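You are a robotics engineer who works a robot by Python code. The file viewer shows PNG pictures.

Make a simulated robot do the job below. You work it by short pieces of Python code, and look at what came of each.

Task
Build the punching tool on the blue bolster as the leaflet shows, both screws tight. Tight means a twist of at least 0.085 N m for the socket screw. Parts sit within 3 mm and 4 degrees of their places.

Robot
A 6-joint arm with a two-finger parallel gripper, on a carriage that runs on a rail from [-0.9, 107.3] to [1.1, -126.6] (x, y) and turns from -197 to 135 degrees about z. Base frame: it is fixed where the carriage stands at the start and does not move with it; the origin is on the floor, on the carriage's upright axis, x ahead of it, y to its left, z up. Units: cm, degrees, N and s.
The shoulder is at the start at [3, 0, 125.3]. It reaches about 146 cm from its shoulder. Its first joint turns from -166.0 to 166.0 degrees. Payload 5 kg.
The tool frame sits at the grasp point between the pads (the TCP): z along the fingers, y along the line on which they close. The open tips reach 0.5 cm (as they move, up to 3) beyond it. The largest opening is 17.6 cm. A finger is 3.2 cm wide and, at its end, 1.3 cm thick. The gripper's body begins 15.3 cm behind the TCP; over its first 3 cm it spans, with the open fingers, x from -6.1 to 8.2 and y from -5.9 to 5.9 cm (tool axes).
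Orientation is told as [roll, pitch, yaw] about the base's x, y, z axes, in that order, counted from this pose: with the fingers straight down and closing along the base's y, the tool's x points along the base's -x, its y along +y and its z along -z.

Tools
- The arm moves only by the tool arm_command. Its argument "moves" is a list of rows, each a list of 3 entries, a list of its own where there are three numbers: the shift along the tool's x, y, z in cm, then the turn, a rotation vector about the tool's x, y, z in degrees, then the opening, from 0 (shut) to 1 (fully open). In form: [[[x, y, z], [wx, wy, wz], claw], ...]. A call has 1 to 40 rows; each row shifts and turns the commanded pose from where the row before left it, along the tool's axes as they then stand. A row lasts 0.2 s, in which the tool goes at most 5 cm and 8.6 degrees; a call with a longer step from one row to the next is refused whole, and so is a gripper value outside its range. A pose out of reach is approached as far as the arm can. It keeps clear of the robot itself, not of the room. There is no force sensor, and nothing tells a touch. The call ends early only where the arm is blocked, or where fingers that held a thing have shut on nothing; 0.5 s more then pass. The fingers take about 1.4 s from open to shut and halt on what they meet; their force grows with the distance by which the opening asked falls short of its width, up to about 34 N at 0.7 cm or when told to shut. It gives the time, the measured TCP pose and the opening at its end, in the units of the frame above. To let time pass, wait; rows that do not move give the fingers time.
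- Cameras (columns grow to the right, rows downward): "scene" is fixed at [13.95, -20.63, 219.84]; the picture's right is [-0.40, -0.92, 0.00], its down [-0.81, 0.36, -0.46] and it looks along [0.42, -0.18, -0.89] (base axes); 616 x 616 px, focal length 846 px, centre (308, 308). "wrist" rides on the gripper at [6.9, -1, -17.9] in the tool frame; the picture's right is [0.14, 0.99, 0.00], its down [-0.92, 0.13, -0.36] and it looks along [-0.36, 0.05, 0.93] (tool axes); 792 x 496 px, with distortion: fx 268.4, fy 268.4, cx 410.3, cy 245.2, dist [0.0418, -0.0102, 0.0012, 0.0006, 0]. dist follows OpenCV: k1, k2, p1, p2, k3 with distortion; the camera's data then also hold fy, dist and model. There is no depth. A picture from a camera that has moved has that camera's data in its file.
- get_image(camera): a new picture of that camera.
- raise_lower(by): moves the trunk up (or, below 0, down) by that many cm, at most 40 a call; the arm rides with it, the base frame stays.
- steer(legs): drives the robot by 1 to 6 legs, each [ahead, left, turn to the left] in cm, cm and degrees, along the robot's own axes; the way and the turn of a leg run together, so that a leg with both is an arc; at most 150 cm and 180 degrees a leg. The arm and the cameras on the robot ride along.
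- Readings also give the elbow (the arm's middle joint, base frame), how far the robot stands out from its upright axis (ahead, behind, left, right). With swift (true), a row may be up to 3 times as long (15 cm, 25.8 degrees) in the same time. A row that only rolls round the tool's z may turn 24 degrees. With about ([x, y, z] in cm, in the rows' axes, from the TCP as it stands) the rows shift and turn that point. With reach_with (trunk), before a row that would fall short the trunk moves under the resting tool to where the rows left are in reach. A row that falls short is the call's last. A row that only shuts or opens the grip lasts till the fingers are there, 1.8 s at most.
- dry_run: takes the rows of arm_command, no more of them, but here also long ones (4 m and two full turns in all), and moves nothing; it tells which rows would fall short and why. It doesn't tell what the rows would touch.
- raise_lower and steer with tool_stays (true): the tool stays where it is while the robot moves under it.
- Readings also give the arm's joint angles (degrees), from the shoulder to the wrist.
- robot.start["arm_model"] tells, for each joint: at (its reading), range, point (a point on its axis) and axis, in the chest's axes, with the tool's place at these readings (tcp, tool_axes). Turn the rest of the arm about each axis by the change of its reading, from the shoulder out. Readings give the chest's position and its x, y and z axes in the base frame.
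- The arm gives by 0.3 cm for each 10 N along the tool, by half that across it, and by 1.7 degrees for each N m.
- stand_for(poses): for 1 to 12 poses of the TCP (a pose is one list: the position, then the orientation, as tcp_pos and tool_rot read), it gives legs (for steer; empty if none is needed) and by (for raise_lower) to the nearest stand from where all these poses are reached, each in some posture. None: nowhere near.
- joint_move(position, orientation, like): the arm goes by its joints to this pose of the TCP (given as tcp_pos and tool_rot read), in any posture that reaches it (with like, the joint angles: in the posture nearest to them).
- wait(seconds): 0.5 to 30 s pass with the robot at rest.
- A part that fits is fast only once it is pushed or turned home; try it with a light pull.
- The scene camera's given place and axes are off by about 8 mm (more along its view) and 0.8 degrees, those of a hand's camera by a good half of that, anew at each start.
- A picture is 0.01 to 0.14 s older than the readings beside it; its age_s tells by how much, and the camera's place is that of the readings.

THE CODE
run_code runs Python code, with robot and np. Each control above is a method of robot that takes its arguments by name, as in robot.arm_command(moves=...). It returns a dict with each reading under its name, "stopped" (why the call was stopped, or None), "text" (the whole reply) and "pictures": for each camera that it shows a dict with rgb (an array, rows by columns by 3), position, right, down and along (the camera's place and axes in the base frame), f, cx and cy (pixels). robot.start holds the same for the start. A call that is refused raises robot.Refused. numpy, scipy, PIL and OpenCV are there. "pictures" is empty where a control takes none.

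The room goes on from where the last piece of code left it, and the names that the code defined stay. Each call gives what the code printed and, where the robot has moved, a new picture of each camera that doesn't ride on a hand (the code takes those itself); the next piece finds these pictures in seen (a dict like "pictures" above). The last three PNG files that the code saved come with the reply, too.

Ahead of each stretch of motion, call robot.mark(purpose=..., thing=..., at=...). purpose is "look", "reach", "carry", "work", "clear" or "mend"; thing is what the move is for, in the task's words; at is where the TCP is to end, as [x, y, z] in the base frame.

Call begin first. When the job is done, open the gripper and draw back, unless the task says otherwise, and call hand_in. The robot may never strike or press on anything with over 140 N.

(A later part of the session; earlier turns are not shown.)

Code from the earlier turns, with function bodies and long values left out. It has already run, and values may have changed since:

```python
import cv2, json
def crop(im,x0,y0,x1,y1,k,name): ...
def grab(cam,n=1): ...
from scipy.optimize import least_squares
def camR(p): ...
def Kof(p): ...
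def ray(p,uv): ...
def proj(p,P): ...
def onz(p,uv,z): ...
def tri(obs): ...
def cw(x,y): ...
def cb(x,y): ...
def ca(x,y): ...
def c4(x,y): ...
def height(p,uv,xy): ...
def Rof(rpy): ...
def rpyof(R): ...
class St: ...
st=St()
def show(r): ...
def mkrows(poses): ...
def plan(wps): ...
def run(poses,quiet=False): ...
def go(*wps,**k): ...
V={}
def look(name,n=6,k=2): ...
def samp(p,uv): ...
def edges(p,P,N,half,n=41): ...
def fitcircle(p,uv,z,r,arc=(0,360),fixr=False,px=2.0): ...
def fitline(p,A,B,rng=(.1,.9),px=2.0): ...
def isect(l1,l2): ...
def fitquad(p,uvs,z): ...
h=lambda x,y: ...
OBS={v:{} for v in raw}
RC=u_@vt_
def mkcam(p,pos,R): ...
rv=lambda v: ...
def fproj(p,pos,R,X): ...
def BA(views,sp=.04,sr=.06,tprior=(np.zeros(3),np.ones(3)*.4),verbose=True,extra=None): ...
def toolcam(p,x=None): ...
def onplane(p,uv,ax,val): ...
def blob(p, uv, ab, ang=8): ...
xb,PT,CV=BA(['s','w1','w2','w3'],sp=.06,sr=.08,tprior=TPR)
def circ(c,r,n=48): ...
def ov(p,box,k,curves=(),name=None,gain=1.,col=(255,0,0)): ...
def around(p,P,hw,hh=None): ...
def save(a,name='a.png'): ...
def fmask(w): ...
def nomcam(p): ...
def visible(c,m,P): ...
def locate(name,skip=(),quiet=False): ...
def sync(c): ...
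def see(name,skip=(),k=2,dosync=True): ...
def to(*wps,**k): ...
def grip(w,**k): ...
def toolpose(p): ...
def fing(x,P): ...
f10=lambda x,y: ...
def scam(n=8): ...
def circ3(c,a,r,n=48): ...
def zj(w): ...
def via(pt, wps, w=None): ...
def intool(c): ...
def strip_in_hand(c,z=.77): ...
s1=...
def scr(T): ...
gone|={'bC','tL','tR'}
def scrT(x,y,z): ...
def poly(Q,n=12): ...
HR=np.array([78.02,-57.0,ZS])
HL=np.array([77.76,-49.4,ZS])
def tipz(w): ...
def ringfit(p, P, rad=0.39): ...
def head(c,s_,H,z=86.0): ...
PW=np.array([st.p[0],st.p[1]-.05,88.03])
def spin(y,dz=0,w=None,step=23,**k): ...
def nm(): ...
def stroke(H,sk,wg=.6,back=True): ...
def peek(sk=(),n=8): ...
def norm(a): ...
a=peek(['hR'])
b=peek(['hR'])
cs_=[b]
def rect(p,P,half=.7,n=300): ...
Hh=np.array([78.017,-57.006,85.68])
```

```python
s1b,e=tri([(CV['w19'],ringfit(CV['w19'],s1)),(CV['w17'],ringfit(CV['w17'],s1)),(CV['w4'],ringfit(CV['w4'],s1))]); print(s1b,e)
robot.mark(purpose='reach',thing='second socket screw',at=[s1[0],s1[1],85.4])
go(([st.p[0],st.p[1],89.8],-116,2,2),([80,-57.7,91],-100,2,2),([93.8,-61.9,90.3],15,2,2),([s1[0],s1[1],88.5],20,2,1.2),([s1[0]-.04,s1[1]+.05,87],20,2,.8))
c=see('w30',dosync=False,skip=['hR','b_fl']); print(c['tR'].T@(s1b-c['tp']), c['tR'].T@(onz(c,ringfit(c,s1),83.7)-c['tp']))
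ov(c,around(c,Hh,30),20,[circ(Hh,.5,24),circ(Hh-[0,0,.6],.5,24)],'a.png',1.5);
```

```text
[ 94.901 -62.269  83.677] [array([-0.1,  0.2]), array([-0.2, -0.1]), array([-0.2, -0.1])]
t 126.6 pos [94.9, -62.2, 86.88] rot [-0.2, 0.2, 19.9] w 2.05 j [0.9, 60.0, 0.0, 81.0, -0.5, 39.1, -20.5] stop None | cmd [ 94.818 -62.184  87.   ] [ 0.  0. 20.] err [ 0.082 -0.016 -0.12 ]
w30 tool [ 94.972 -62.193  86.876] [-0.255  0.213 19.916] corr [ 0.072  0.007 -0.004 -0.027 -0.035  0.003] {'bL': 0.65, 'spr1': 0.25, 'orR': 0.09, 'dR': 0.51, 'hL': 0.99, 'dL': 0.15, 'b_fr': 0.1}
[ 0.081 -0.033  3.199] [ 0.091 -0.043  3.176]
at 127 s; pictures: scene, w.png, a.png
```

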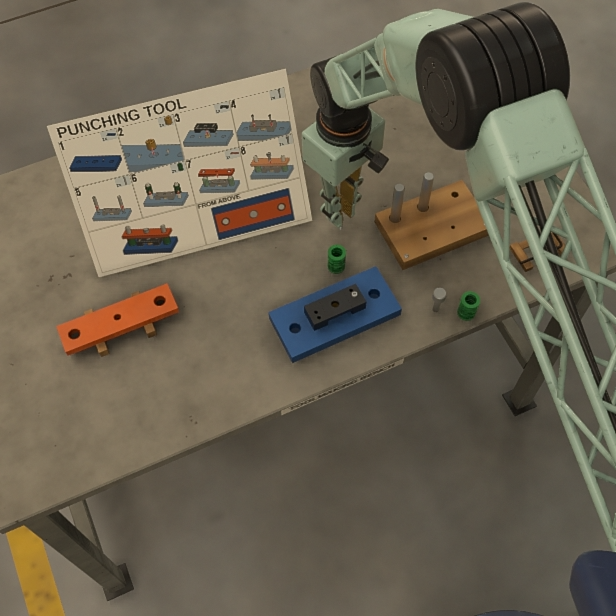

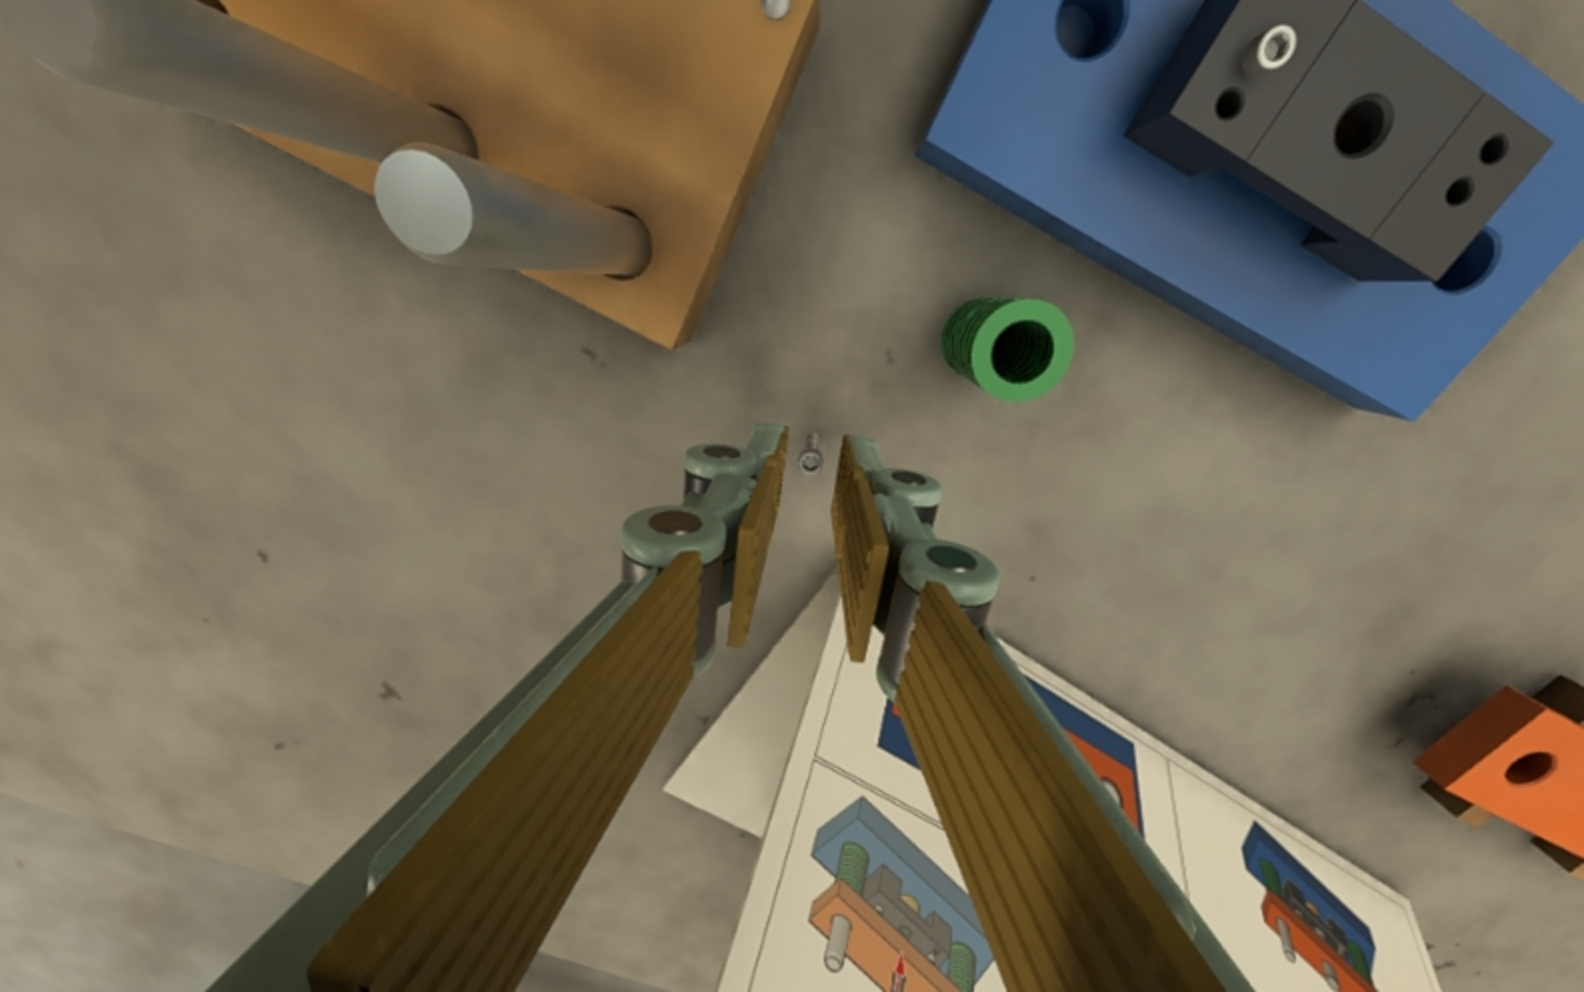

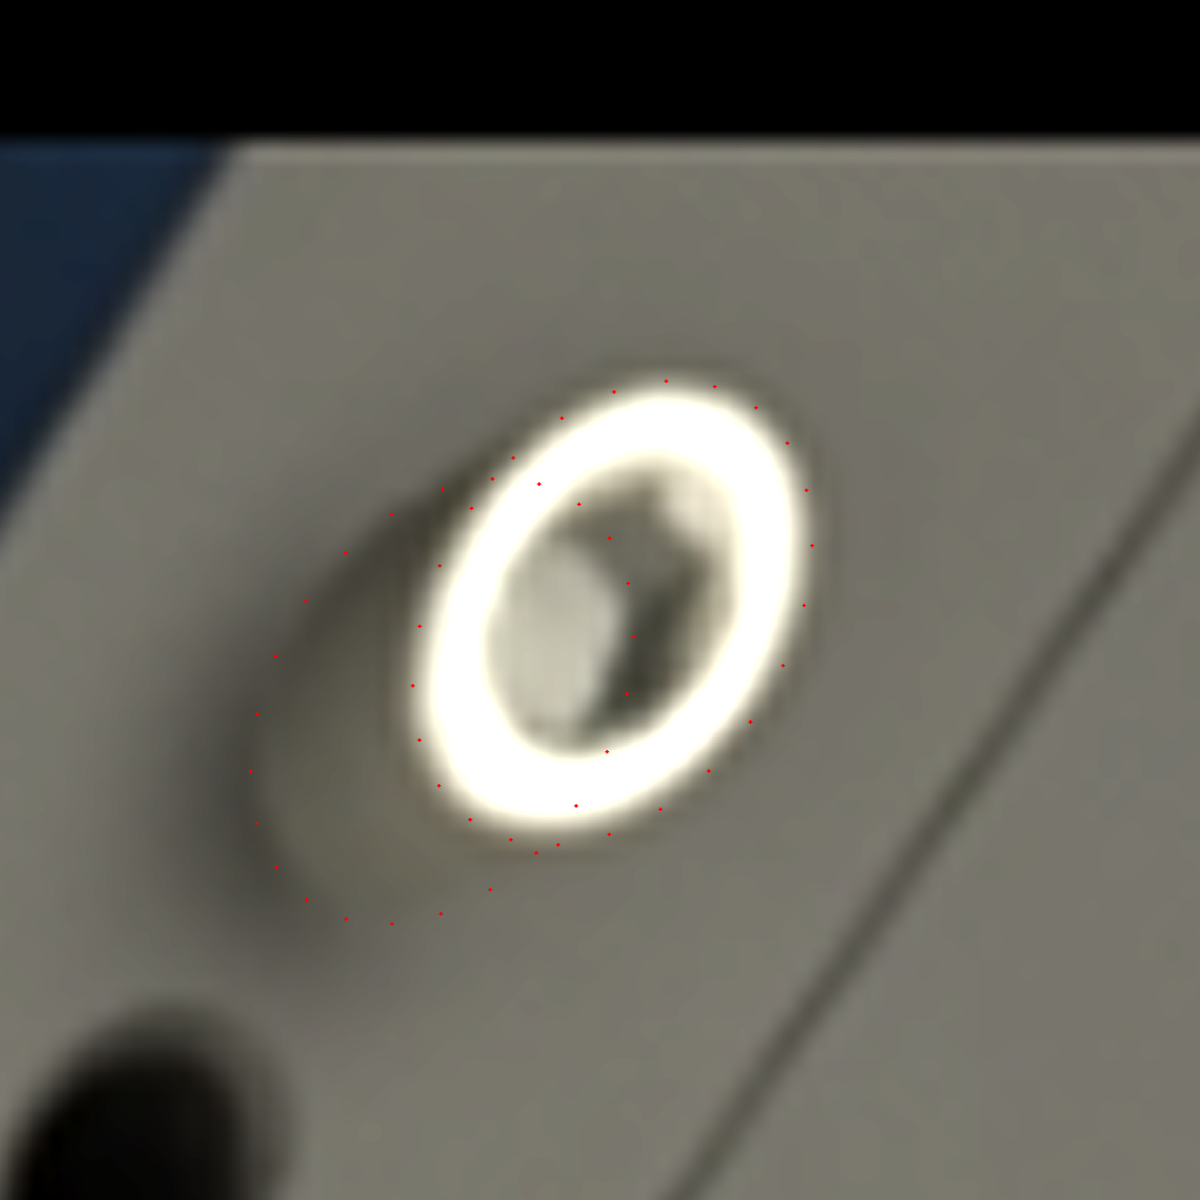

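```python
go(([st.p[0]-.06,st.p[1]-.045,85.38],20,1.7,.7))
c=see('w31',dosync=False,k=0,skip=['hR','b_fl']); d=c['tR'].T@(onz(c,ringfit(c,s1b),83.69)-c['tp']); print(d,c['tR'].T@(s1b-c['tp']))
if abs(d[1])<.1 and abs(d[0])<.15:
    grip(.6); c2=see('w32',dosync=False,k=0,skip=['hR','b_fl'])
    save(np.hstack([ov(intool(q),(380,210,430,260),16,scrT(d[0],0,d[2]),None,1.4) for q in(c,c2)]))
```

```text
t 127.6 pos [95.03, -62.16, 85.33] rot [0.1, 0.0, 19.9] w 1.73 j [1.1, 61.0, 0.0, 81.1, 0.2, 37.9, -21.3] stop None | cmd [ 94.758 -62.229  85.38 ] [ 0.  0. 20.] err [ 0.272  0.069 -0.05 ]
w31 tool [ 94.904 -62.307  85.319] [ 0.026 -0.069 19.882] corr [-0.126 -0.147 -0.011 -0.084 -0.038 -0.032] {'bL': 0.79, 'spr1': 0.13, 'dR': 0.28, 'hL': 0.09, 'dL': 0.18}
[-0.024  0.006  1.629] [-0.008  0.036  1.642]
t 128.3 pos [95.04, -62.16, 85.33] rot [0.1, 0.0, 19.9] w 0.96 j [1.1, 61.0, 0.0, 81.1, 0.2, 37.8, -21.3] stop None | cmd [ 94.758 -62.229  85.38 ] [ 0.  0. 20.] err [ 0.282  0.069 -0.05 ]
w32 tool [ 94.92  -62.302  85.32 ] [ 0.027 -0.072 19.883] corr [-0.12  -0.142 -0.01  -0.08  -0.033 -0.033] {'bL': 0.8, 'spr1': 0.12, 'dR': 0.35, 'hL': 0.07, 'dL': 1.33}
at 128 s; pictures: scene, a.png
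```

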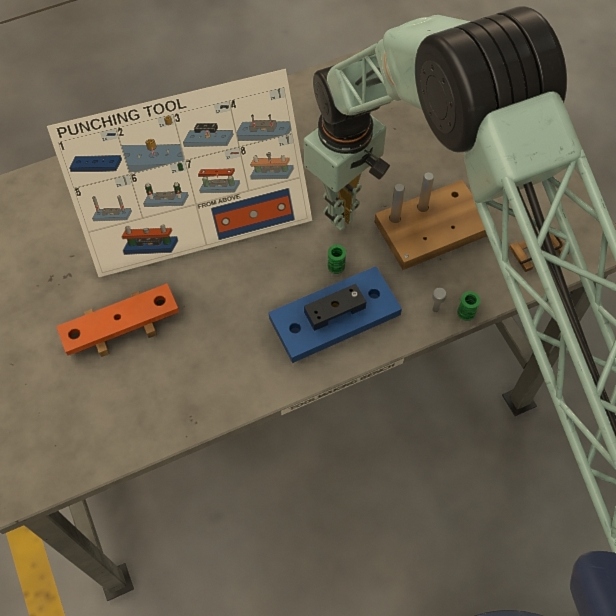

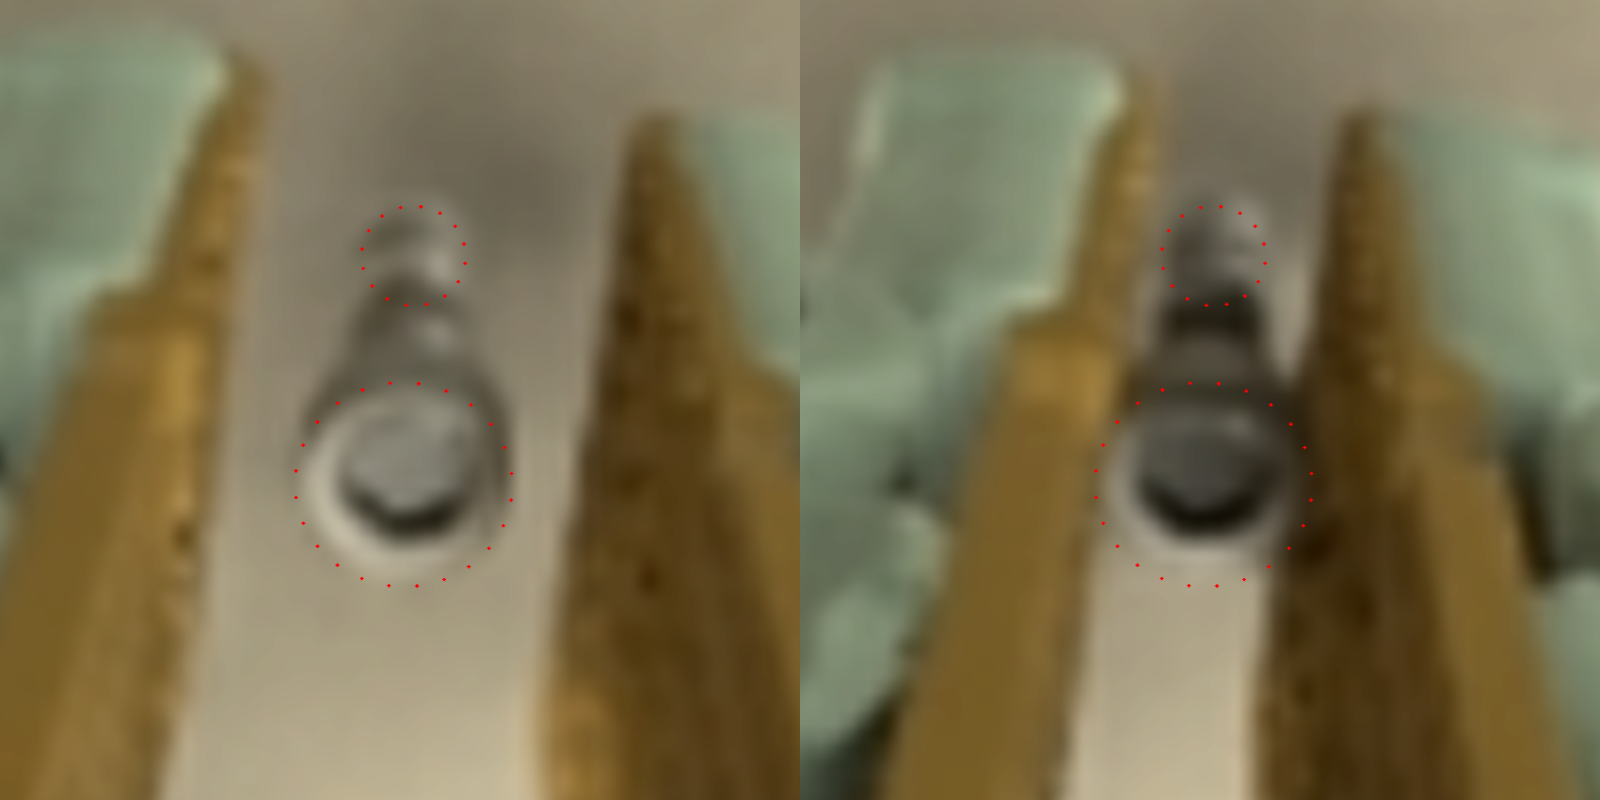

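```python
gone.add('hR')
robot.mark(purpose='carry',thing='second socket screw',at=[HL[0],HL[1],87.85])
go((st.p+[0,0,1],None,None,1),([94.5,-62,90.5],25,None,2),([92.5,-60.5,92],40,None,1.5),([HL[0]-.05,HL[1]+.02,91.6],165,None,2),([HL[0]-.05,HL[1]+.02,90.6],165,None,.35))
c=see('w33',dosync=False,skip=['hL','dL'],k=0); print(c['tR'].T@(HL-c['tp']))
tc=intool(c); s_=scam()
save(np.hstack([ov(tc,(380,205,430,255),16,scrT(0.0,0,1.63),None,1.5),ov(s_,around(s_,HL+[0,0,1.5],20),20,[],None,1.5)]))
```

```text
t 133.7 pos [77.69, -49.36, 90.54] rot [0.2, -0.4, 164.9] w 0.96 j [-8.5, 48.7, 0.0, 106.9, -0.2, 24.8, -156.4] stop None | cmd [ 77.71 -49.38  90.6 ] [  0.   0. 165.] err [-0.02  0.02 -0.06]
w33 tool [ 77.755 -49.414  90.535] [  0.157  -0.36  164.926] corr [ 0.065 -0.054 -0.005  0.037 -0.04  -0.039] {'bR': 0.23, 'spr1': 0.24, 'spr2': 0.13, 'orR': 0.04, 'wh1': 0.05, 'dR': 0.09, 'b_fl': 0.38, 'b_fr': 0.27, 'b_nr': 0.08}
[ 0.036 -0.03   5.454]
at 134 s; pictures: scene, a.png
```

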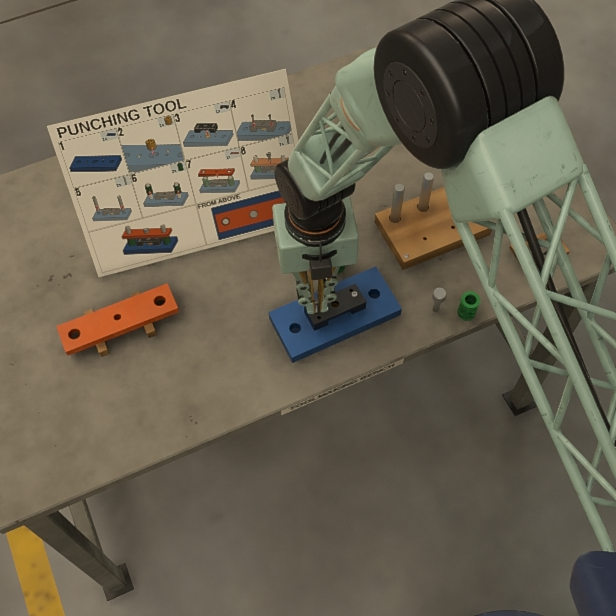

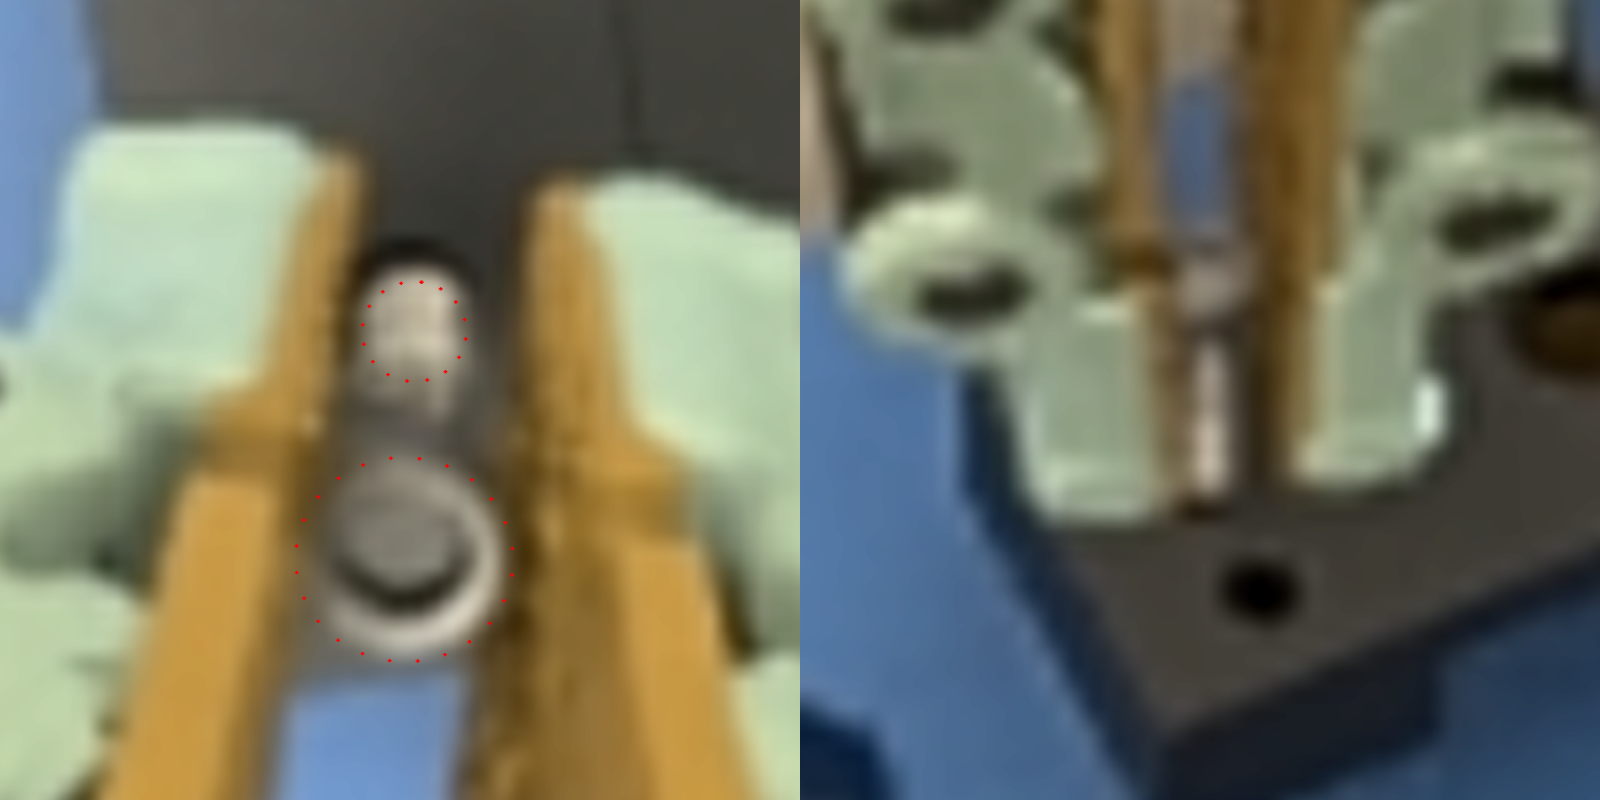

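```python
q=st.p+[-.04,.035,0]
r=go((q-[0,0,.1],None,None,.1),(q-[0,0,.85],None,None,.25))
c=peek(['hL','dL']); print(c['tR'].T@(HL-c['tp']))
tc=intool(c); hd=onz(tc,ringfit(tc,np.array([0,0,1.63])),1.63); print(hd)
if c['tp'][2]-st.p[2]<.12 and abs(hd[0])<.12:
    go(([st.p[0],st.p[1],87.95],None,None,.45)); grip(1.7)
    c2=peek(['hL','dL']); s_=scam(); head(c2,s_,HL)
    save(np.hstack([ov(c,(385,215,425,255),13,[],None,1.5),ov(c2,(385,215,425,255),13,[],None,1.5),ov(s_,around(s_,HL+[0,0,1],13),20,[],None,1.5)]))
```

```text
t 134.9 pos [77.91, -49.26, 89.6] rot [0.2, -0.4, 164.9] w 0.96 j [-8.6, 49.4, 0.0, 106.7, -0.2, 24.3, -156.3] stop None | cmd [ 77.67  -49.345  89.75 ] [  0.   0. 165.] err [ 0.24   0.085 -0.15 ]
v117 [ 77.806 -49.35   89.677] [  0.131  -0.378 164.887] lag -0.113 cam -0.006 9
[-0.001  0.05   4.597]
[-0.    0.    1.63]
t 136.1 pos [77.77, -49.45, 87.87] rot [0.2, -0.3, 164.9] w 0.96 j [-8.5, 50.8, 0.0, 106.7, -0.2, 22.9, -156.4] stop None | cmd [ 77.67  -49.345  87.95 ] [  0.   0. 165.] err [ 0.1   -0.105 -0.08 ]
t 136.7 pos [77.81, -49.51, 87.95] rot [0.3, 0.2, 164.9] w 1.73 j [-8.6, 50.6, 0.0, 107.1, -0.8, 22.2, -155.7] stop None | cmd [ 77.67  -49.345  87.95 ] [  0.   0. 165.] err [ 0.14  -0.165  0.   ]
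v118 [ 77.694 -49.459  87.923] [  0.214   0.15  164.883] lag -0.117 cam -0.159 8
head [ 77.754 -49.402  86.174] [array([-0.1, -0. ]), array([ 0.1, -0. ])] in tool [ 0.038 -0.077  1.749]
at 137 s; pictures: scene, a.png
```

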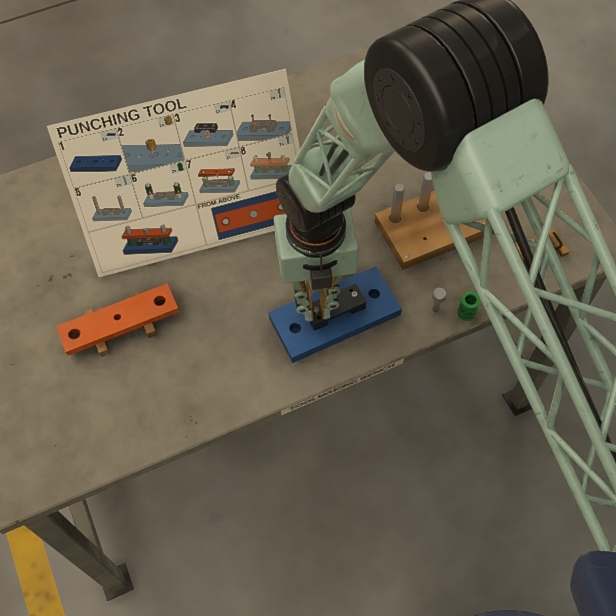

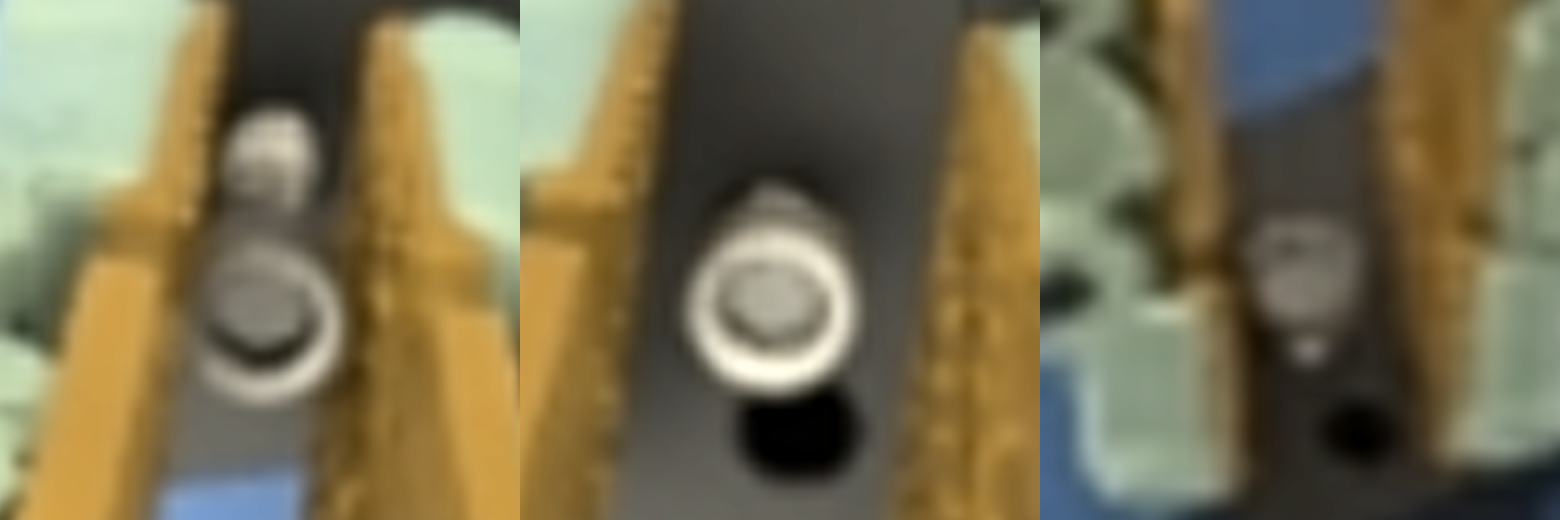

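```python
robot.mark(purpose='work',thing='second socket screw',at=[HL[0],HL[1],87.9])
PW=np.array([77.70,-49.35,88.03])
def stroke(H,sk,z0,wg=.6):
    grip(wg,quiet=True)
    r=go((PW-[0,0,.12],None,None,1),(None,-156,None))
    go((PW,None,1.7,1),(None,None,1.7),(None,170,1.7),quiet=True)
    n=nm();look(n,k=0); c2=locate(n,sk,quiet=True); s_=scam(); X=head(c2,s_,H,z0)
    return X,np.vstack([ov(c2,(390,220,420,250),10,[],None,1.2),ov(s_,around(s_,H+[0,0,1],10),15,[],None,1.5)]),r
ims=[];z0=86.17
for i in range(5):
    X,im,r=stroke(HL,['hL','dL'],z0-.09*(i+1)); ims.append(im)
    if r['stopped'] or abs(X[2]-(z0-.09*(i+1)))>.13: print('check');break
save(np.hstack(ims))
```

```text
t 141.8 pos [77.88, -49.46, 87.73] rot [0.1, 0.0, -156.2] w 0.97 j [-8.5, 50.7, 0.0, 107.0, 0.0, 22.3, 164.5] stop None | cmd [ 77.7  -49.35  87.91] [   0.    0. -156.] err [ 0.18 -0.11 -0.18]
head [ 77.755 -49.418  86.156] [array([0.1, 0. ]), array([-0.,  0.])] in tool [0.005 0.003 1.77 ]
t 151.5 pos [77.82, -49.43, 87.77] rot [0.1, 0.1, -156.3] w 0.96 j [-8.5, 50.7, 0.0, 107.0, 0.1, 22.3, 164.6] stop None | cmd [ 77.7  -49.35  87.91] [   0.    0. -156.] err [ 0.12 -0.08 -0.14]
head [ 77.765 -49.427  86.071] [array([0.2, 0.1]), array([-0.1,  0. ])] in tool [-0.074  0.017  1.862]
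t 161.1 pos [77.78, -49.3, 87.97] rot [0.0, 0.1, -156.2] w 0.94 j [-8.5, 50.7, 0.0, 106.9, 0.0, 22.4, 164.6] stop None | cmd [ 77.7  -49.35  87.91] [   0.    0. -156.] err [0.08 0.05 0.06]
head [ 77.741 -49.417  85.881] [array([0.1, 0. ]), array([-0.,  0.])] in tool [-0.102  0.004  2.038]
t 171.0 pos [77.78, -49.34, 87.88] rot [-0.1, -0.2, -156.3] w 0.95 j [-8.5, 50.8, 0.0, 106.9, 0.2, 22.5, 164.5] stop None | cmd [ 77.7  -49.35  87.91] [   0.    0. -156.] err [ 0.08  0.01 -0.03]
head [ 77.745 -49.416  85.802] [array([0.1, 0. ]), array([-0.,  0.])] in tool [-0.098 -0.027  2.134]
t 180.8 pos [77.87, -49.37, 87.91] rot [0.0, 0.1, -156.4] w 0.97 j [-8.5, 50.7, 0.0, 107.0, 0.0, 22.3, 164.8] stop None | cmd [ 77.7  -49.35  87.91] [   0.    0. -156.] err [ 0.17 -0.02  0.  ]
head [ 77.74  -49.415  85.723] [array([0.1, 0. ]), array([-0.,  0.])] in tool [-0.121  0.013  2.219]
at 185 s; pictures: scene, a.png
```

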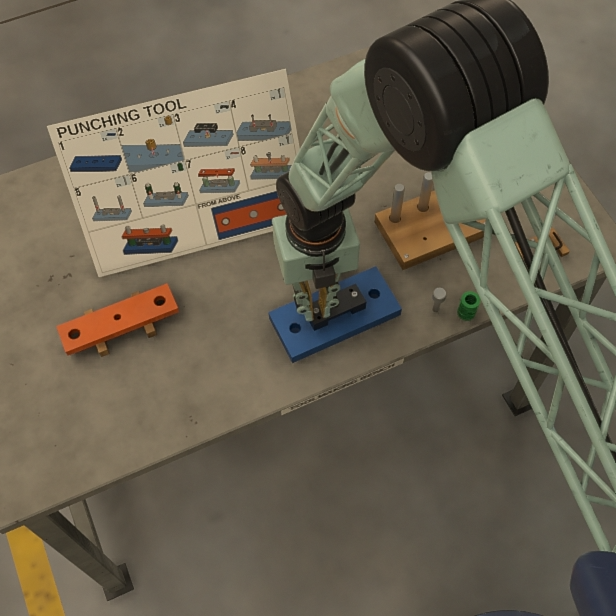

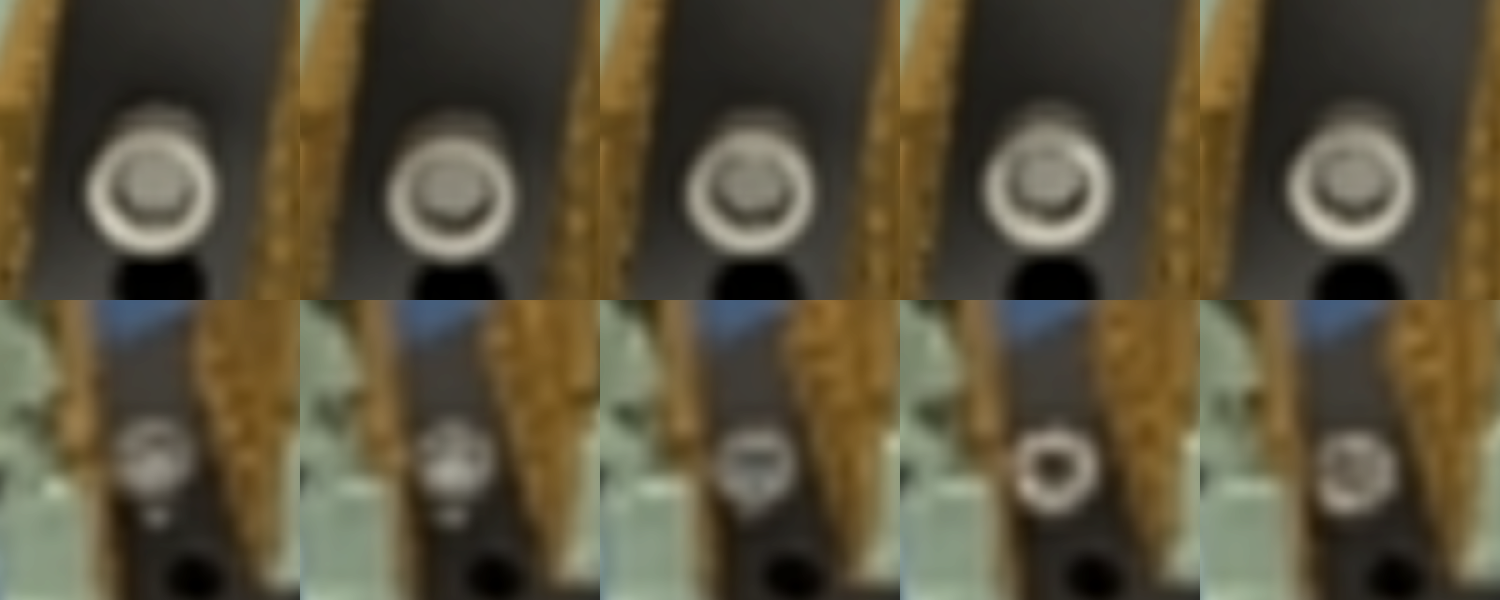

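```python
go(([PW[0]-.03,PW[1],87.8],None,None,1),quiet=True); grip(0)
cs_=[peek(['hL','dL'])]; nl=0
for y in(60,10,-40,-90):
    go((None,y+6,None),(None,y+3,None),(None,y,None)); cs_.append(peek(['hL','dL']))
    if rpyof(cs_[-1]['tR'])[2]-y>.15: nl+=1
    if nl>=2 or cs_[-1]['tp'][2]>88.03: break
Hh2=np.array([77.75,-49.415,85.68])
save(np.vstack([np.hstack([norm(ov(q,(393,225,418,250),12)) for q in cs_]),np.hstack([norm(rect(q,Hh2)) for q in cs_])]))
```

```text
t 186.6 pos [77.7, -49.45, 87.77] rot [0.1, 0.0, 170.3] w 0.96 j [-8.6, 50.7, 0.0, 106.9, -0.4, 22.4, -161.3] stop None | cmd [ 77.67 -49.35  87.8 ] [  0.   0. 170.] err [ 0.03 -0.1  -0.03]
v124 [ 77.74  -49.426  87.866] [  0.146   0.023 170.189] lag 0.189 cam 0.137 8
t 188.5 pos [77.7, -49.46, 87.75] rot [0.1, 0.0, 60.2] w 0.96 j [-8.4, 50.7, 0.0, 106.9, 0.3, 22.4, -52.1] stop None | cmd [ 77.67 -49.35  87.8 ] [ 0.  0. 60.] err [ 0.03 -0.11 -0.05]
v125 [ 77.729 -49.423  87.871] [ 0.063 -0.097 60.393] lag 0.393 cam 0.218 5
t 189.6 pos [77.69, -49.46, 87.74] rot [0.0, -0.1, 10.2] w 0.96 j [-8.5, 50.7, 0.0, 107.1, 0.0, 22.2, -1.8] stop None | cmd [ 77.67 -49.35  87.8 ] [ 0.  0. 10.] err [ 0.02 -0.11 -0.06]
v126 [ 77.743 -49.406  87.832] [-0.047 -0.145 10.401] lag 0.401 cam 0.195 6
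at 190 s; pictures: scene, a.png
```

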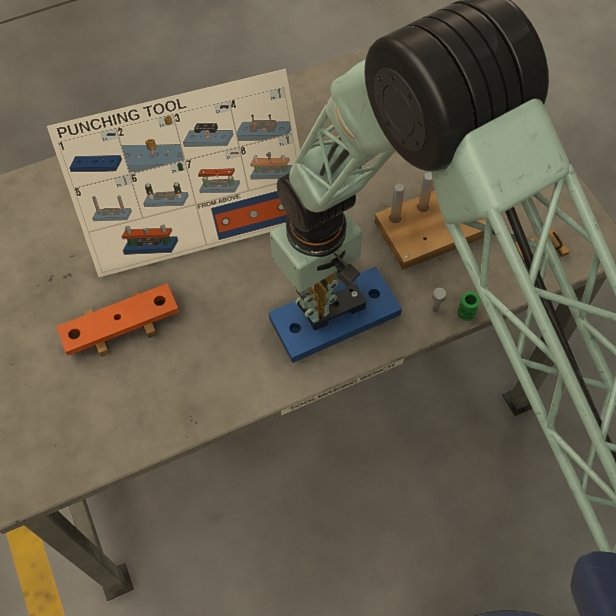

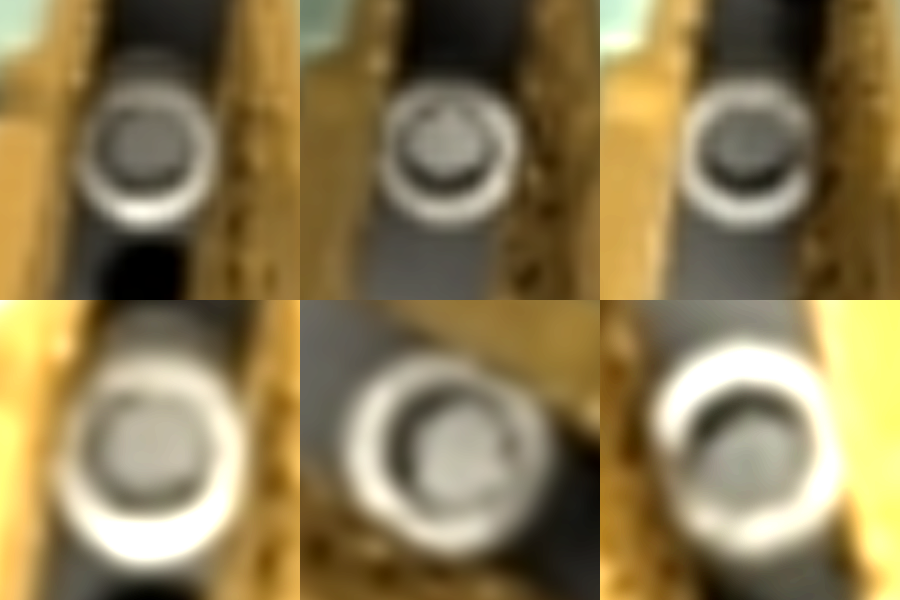

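```python
for y in(-35,-80):
    go((None,y+6,None),(None,y+3,None),(None,y,None)); cs_.append(peek(['hL','dL']))
    if cs_[-1]['tp'][2]>88.03: break
save(np.vstack([np.hstack([norm(ov(q,(393,225,418,250),12)) for q in cs_]),np.hstack([norm(rect(q,Hh2)) for q in cs_])]))
```

```text
t 190.7 pos [77.69, -49.45, 87.74] rot [0.0, 0.0, -34.8] w 0.96 j [-8.5, 50.7, 0.0, 107.0, -0.1, 22.3, 43.3] stop None | cmd [ 77.67 -49.35  87.8 ] [  0.   0. -35.] err [ 0.02 -0.1  -0.06]
v127 [ 77.751 -49.4    87.858] [  0.014  -0.043 -34.718] lag 0.282 cam 0.176 4
t 191.8 pos [77.7, -49.46, 87.76] rot [0.0, 0.0, -79.6] w 0.96 j [-8.5, 50.7, 0.0, 107.0, -0.1, 22.3, 88.2] stop None | cmd [ 77.67 -49.35  87.8 ] [  0.   0. -80.] err [ 0.03 -0.11 -0.04]
v128 [ 77.767 -49.424  87.861] [ -0.007  -0.041 -79.612] lag 0.388 cam 0.273 4
at 192 s; pictures: scene, a.png
```

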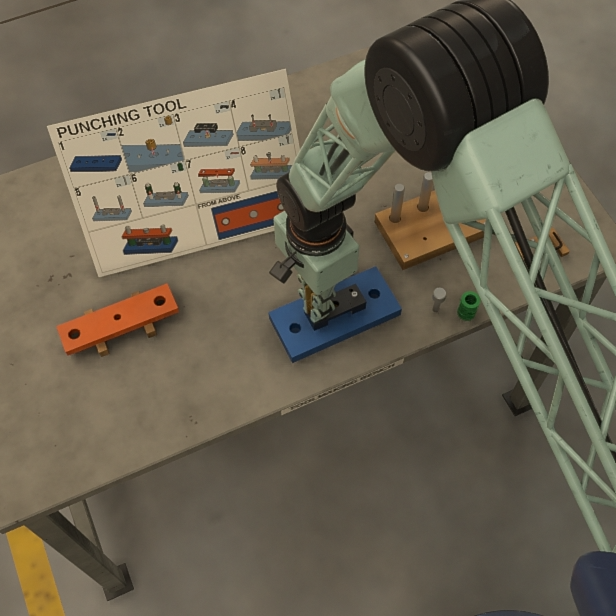

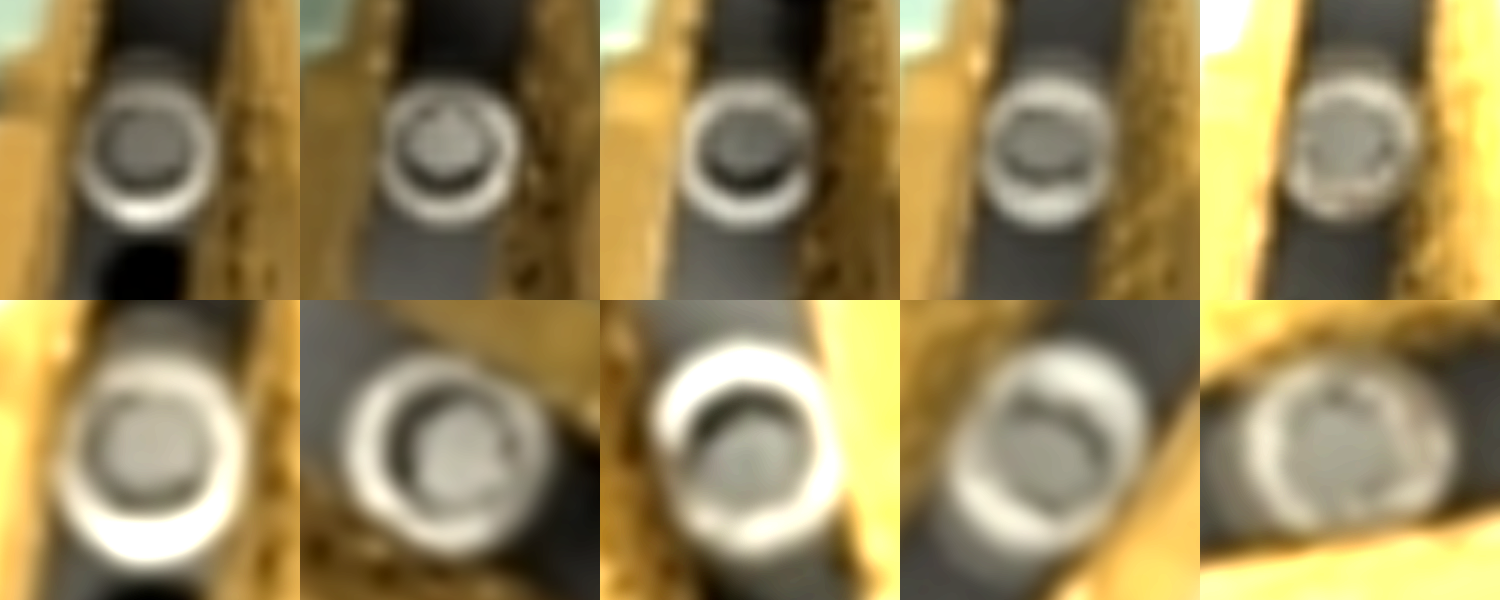

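```python
go(([st.p[0],st.p[1],88.02],-96,None,.12),(None,-104,None),(None,-107,None),(None,-110,None)); a=peek(['hL','dL'],12)
grip(1.5); b=peek(['hL','dL'],12)
def relrot(a,b):
    # rotation and shift between two close wrist pictures, from tracked corners on the bench and the floor
    ga,gb=[cv2.cvtColor(q['rgb'],cv2.COLOR_RGB2GRAY) for q in(a,b)]
    m=(1-cv2.dilate(fmask(1.5)|fmask(.9),np.ones((25,25),np.uint8))).astype(np.uint8)
    p0=cv2.goodFeaturesToTrack(ga,200,.01,6,mask=m); p1,ok,er=cv2.calcOpticalFlowPyrLK(ga,gb,p0,None,winSize=(11,11),maxLevel=1,criteria=(3,50,1e-4))
    p0=p0[ok[:,0]>0,0];p1=p1[ok[:,0]>0,0];X=[];U=[]
    for u,v in zip(p0,p1):
        if ray(a,u)[1][2]>-.15: continue
        P=onz(a,u,83)
        if P[0]<64 or P[1]<-112: P=onz(a,u,10)
        X.append(P);U.append(v)
    X=np.array(X);U=np.array(U)
    f=lambda d:(fproj(a,a['tp']+d[:3]+rv(d[3:])@(a['position']-a['tp']),rv(d[3:])@camR(a),X)-U).ravel()
    o=least_squares(f,np.zeros(6),loss='cauchy',f_scale=.1); print(len(X),o.x,np.median(np.abs(o.fun)),'twist Nm',-o.x[5]/1.7)
relrot(a,b); relrot(CV['v115'],CV['v116'])
cs_=cs_[2:]+[a,b]
save(np.vstack([np.hstack([norm(ov(q,(393,225,418,250),12)) for q in cs_]),np.hstack([norm(rect(q,Hh2)) for q in cs_])]))
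```

```text
t 193.1 pos [77.69, -49.46, 87.81] rot [0.0, -0.1, -109.7] w 0.92 j [-8.5, 50.7, 0.0, 107.0, -0.1, 22.4, 118.2] stop None | cmd [ 77.67 -49.35  88.02] [   0.    0. -110.] err [ 0.02 -0.11 -0.21]
v129 [ 77.754 -49.428  87.894] [  -0.038   -0.082 -109.66 ] lag 0.34 cam 0.287 4
t 194.0 pos [77.68, -49.47, 87.81] rot [0.0, 0.0, -109.9] w 1.52 j [-8.5, 50.7, 0.0, 107.0, -0.1, 22.4, 118.4] stop None | cmd [ 77.67 -49.35  88.02] [   0.    0. -110.] err [ 0.01 -0.12 -0.21]
v130 [ 77.748 -49.434  87.915] [  -0.047   -0.039 -109.884] lag 0.116 cam 0.088 4
200 [-0.017  0.002  0.014  0.015  0.009 -0.229] 0.1412236419414512 twist Nm 0.1345071346667555
199 [-0.024 -0.012 -0.07   0.153 -0.315 -0.259] 0.20393385923712515 twist Nm 0.15259212816642112
at 194 s; pictures: scene, a.png
```

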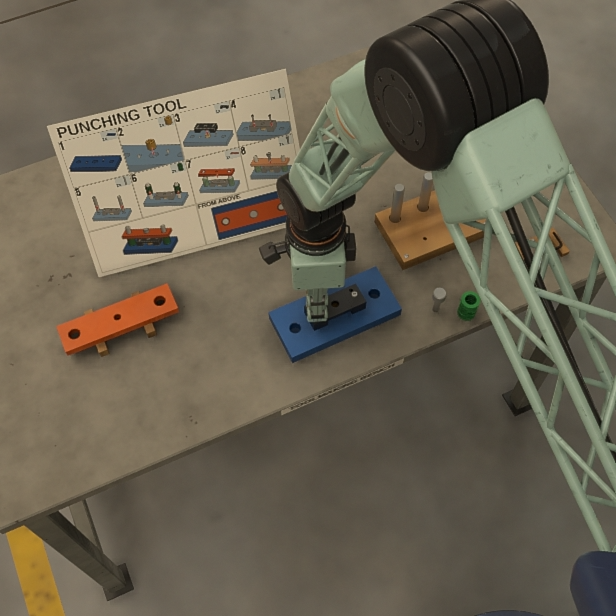

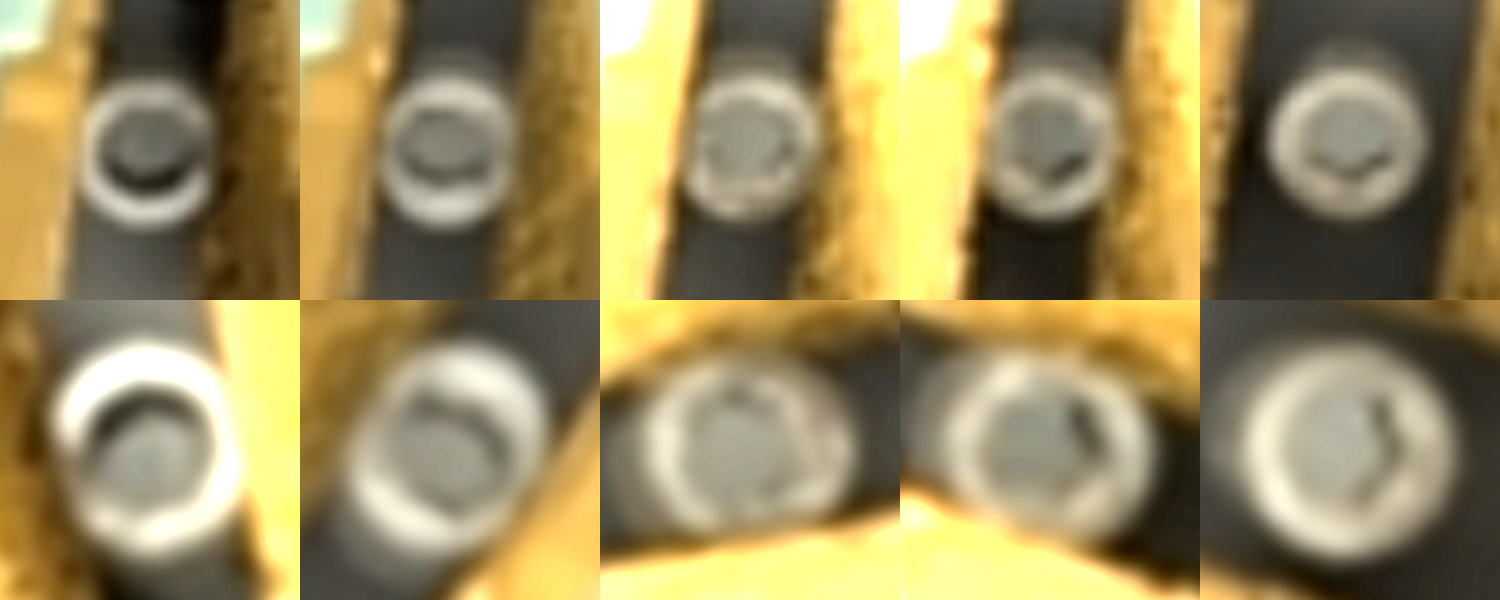

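```python
print(height(b,ringfit(b,Hh2),[77.75,-49.415]))
def tricirc(obs,r):
    X,e=tri(obs); o=[]
    for cc_,u in obs:
        uu,rr,er,q=fitcircle(cc_,proj(cc_,X)[0],X[2],r); o.append((cc_,uu)); print('   ',round(rr,3),round(er,2))
    X,e=tri(o); print(X,e); return X
P1=tricirc([(CV['w18'],h(480,390)),(CV['w30'],h(423,202)),(CV['w1'],h(627,712)),(CV['w5'],h(147,870)),(CV['s'],c4(558,110))],.87)
P2=tricirc([(CV['w18'],h(147,235)),(CV['w1'],h(533,703)),(CV['s'],c4(675,66))],.87)
PU=tricirc([(CV['w21'],h(1134,557)),(CV['w5'],h(247,207)),(CV['w1'],h(685,402)),(CV['w2'],h(320,198)),(CV['s'],c4(719,535))],1.05)
def pil(T,zb=82.95,r=1.0): return [circ(T-[0,0,.15],r,24),circ([T[0],T[1],zb],r,24)]
ov(CV['w18'],(30,70,350,230),5,pil(P1)+pil(P2),'a.png')
ov(CV['w5'],(0,290,230,460),6,pil(P1)+pil(P2),'b.png');
```

```text
[ 77.745 -49.414  85.625]
    0.821 0.06
    0.825 0.05
    0.824 0.07
    0.839 0.08
    0.818 0.05
[ 91.114 -71.883  92.789] [array([ 0.1, -0. ]), array([ 0.8, -0.1]), array([-0. ,  0.1]), array([ 0.1, -0.2]), array([ 0.1, -0.1])]
    0.823 0.09
    0.825 0.07
    0.83 0.11
[ 91.161 -77.887  92.771] [array([ 0.5, -0.2]), array([0., 0.]), array([ 0. , -0.1])]
    1.209 0.1
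    1.204 0.07
    1.098 0.16
    1.204 0.09
    1.13 0.18
[ 71.665 -70.695  86.246] [array([-0.2,  0.1]), array([0.1, 0.1]), array([-0. , -0.2]), array([0. , 0.3]), array([ 0.1, -0.1])]
at 194 s; pictures: a.png, b.png
```

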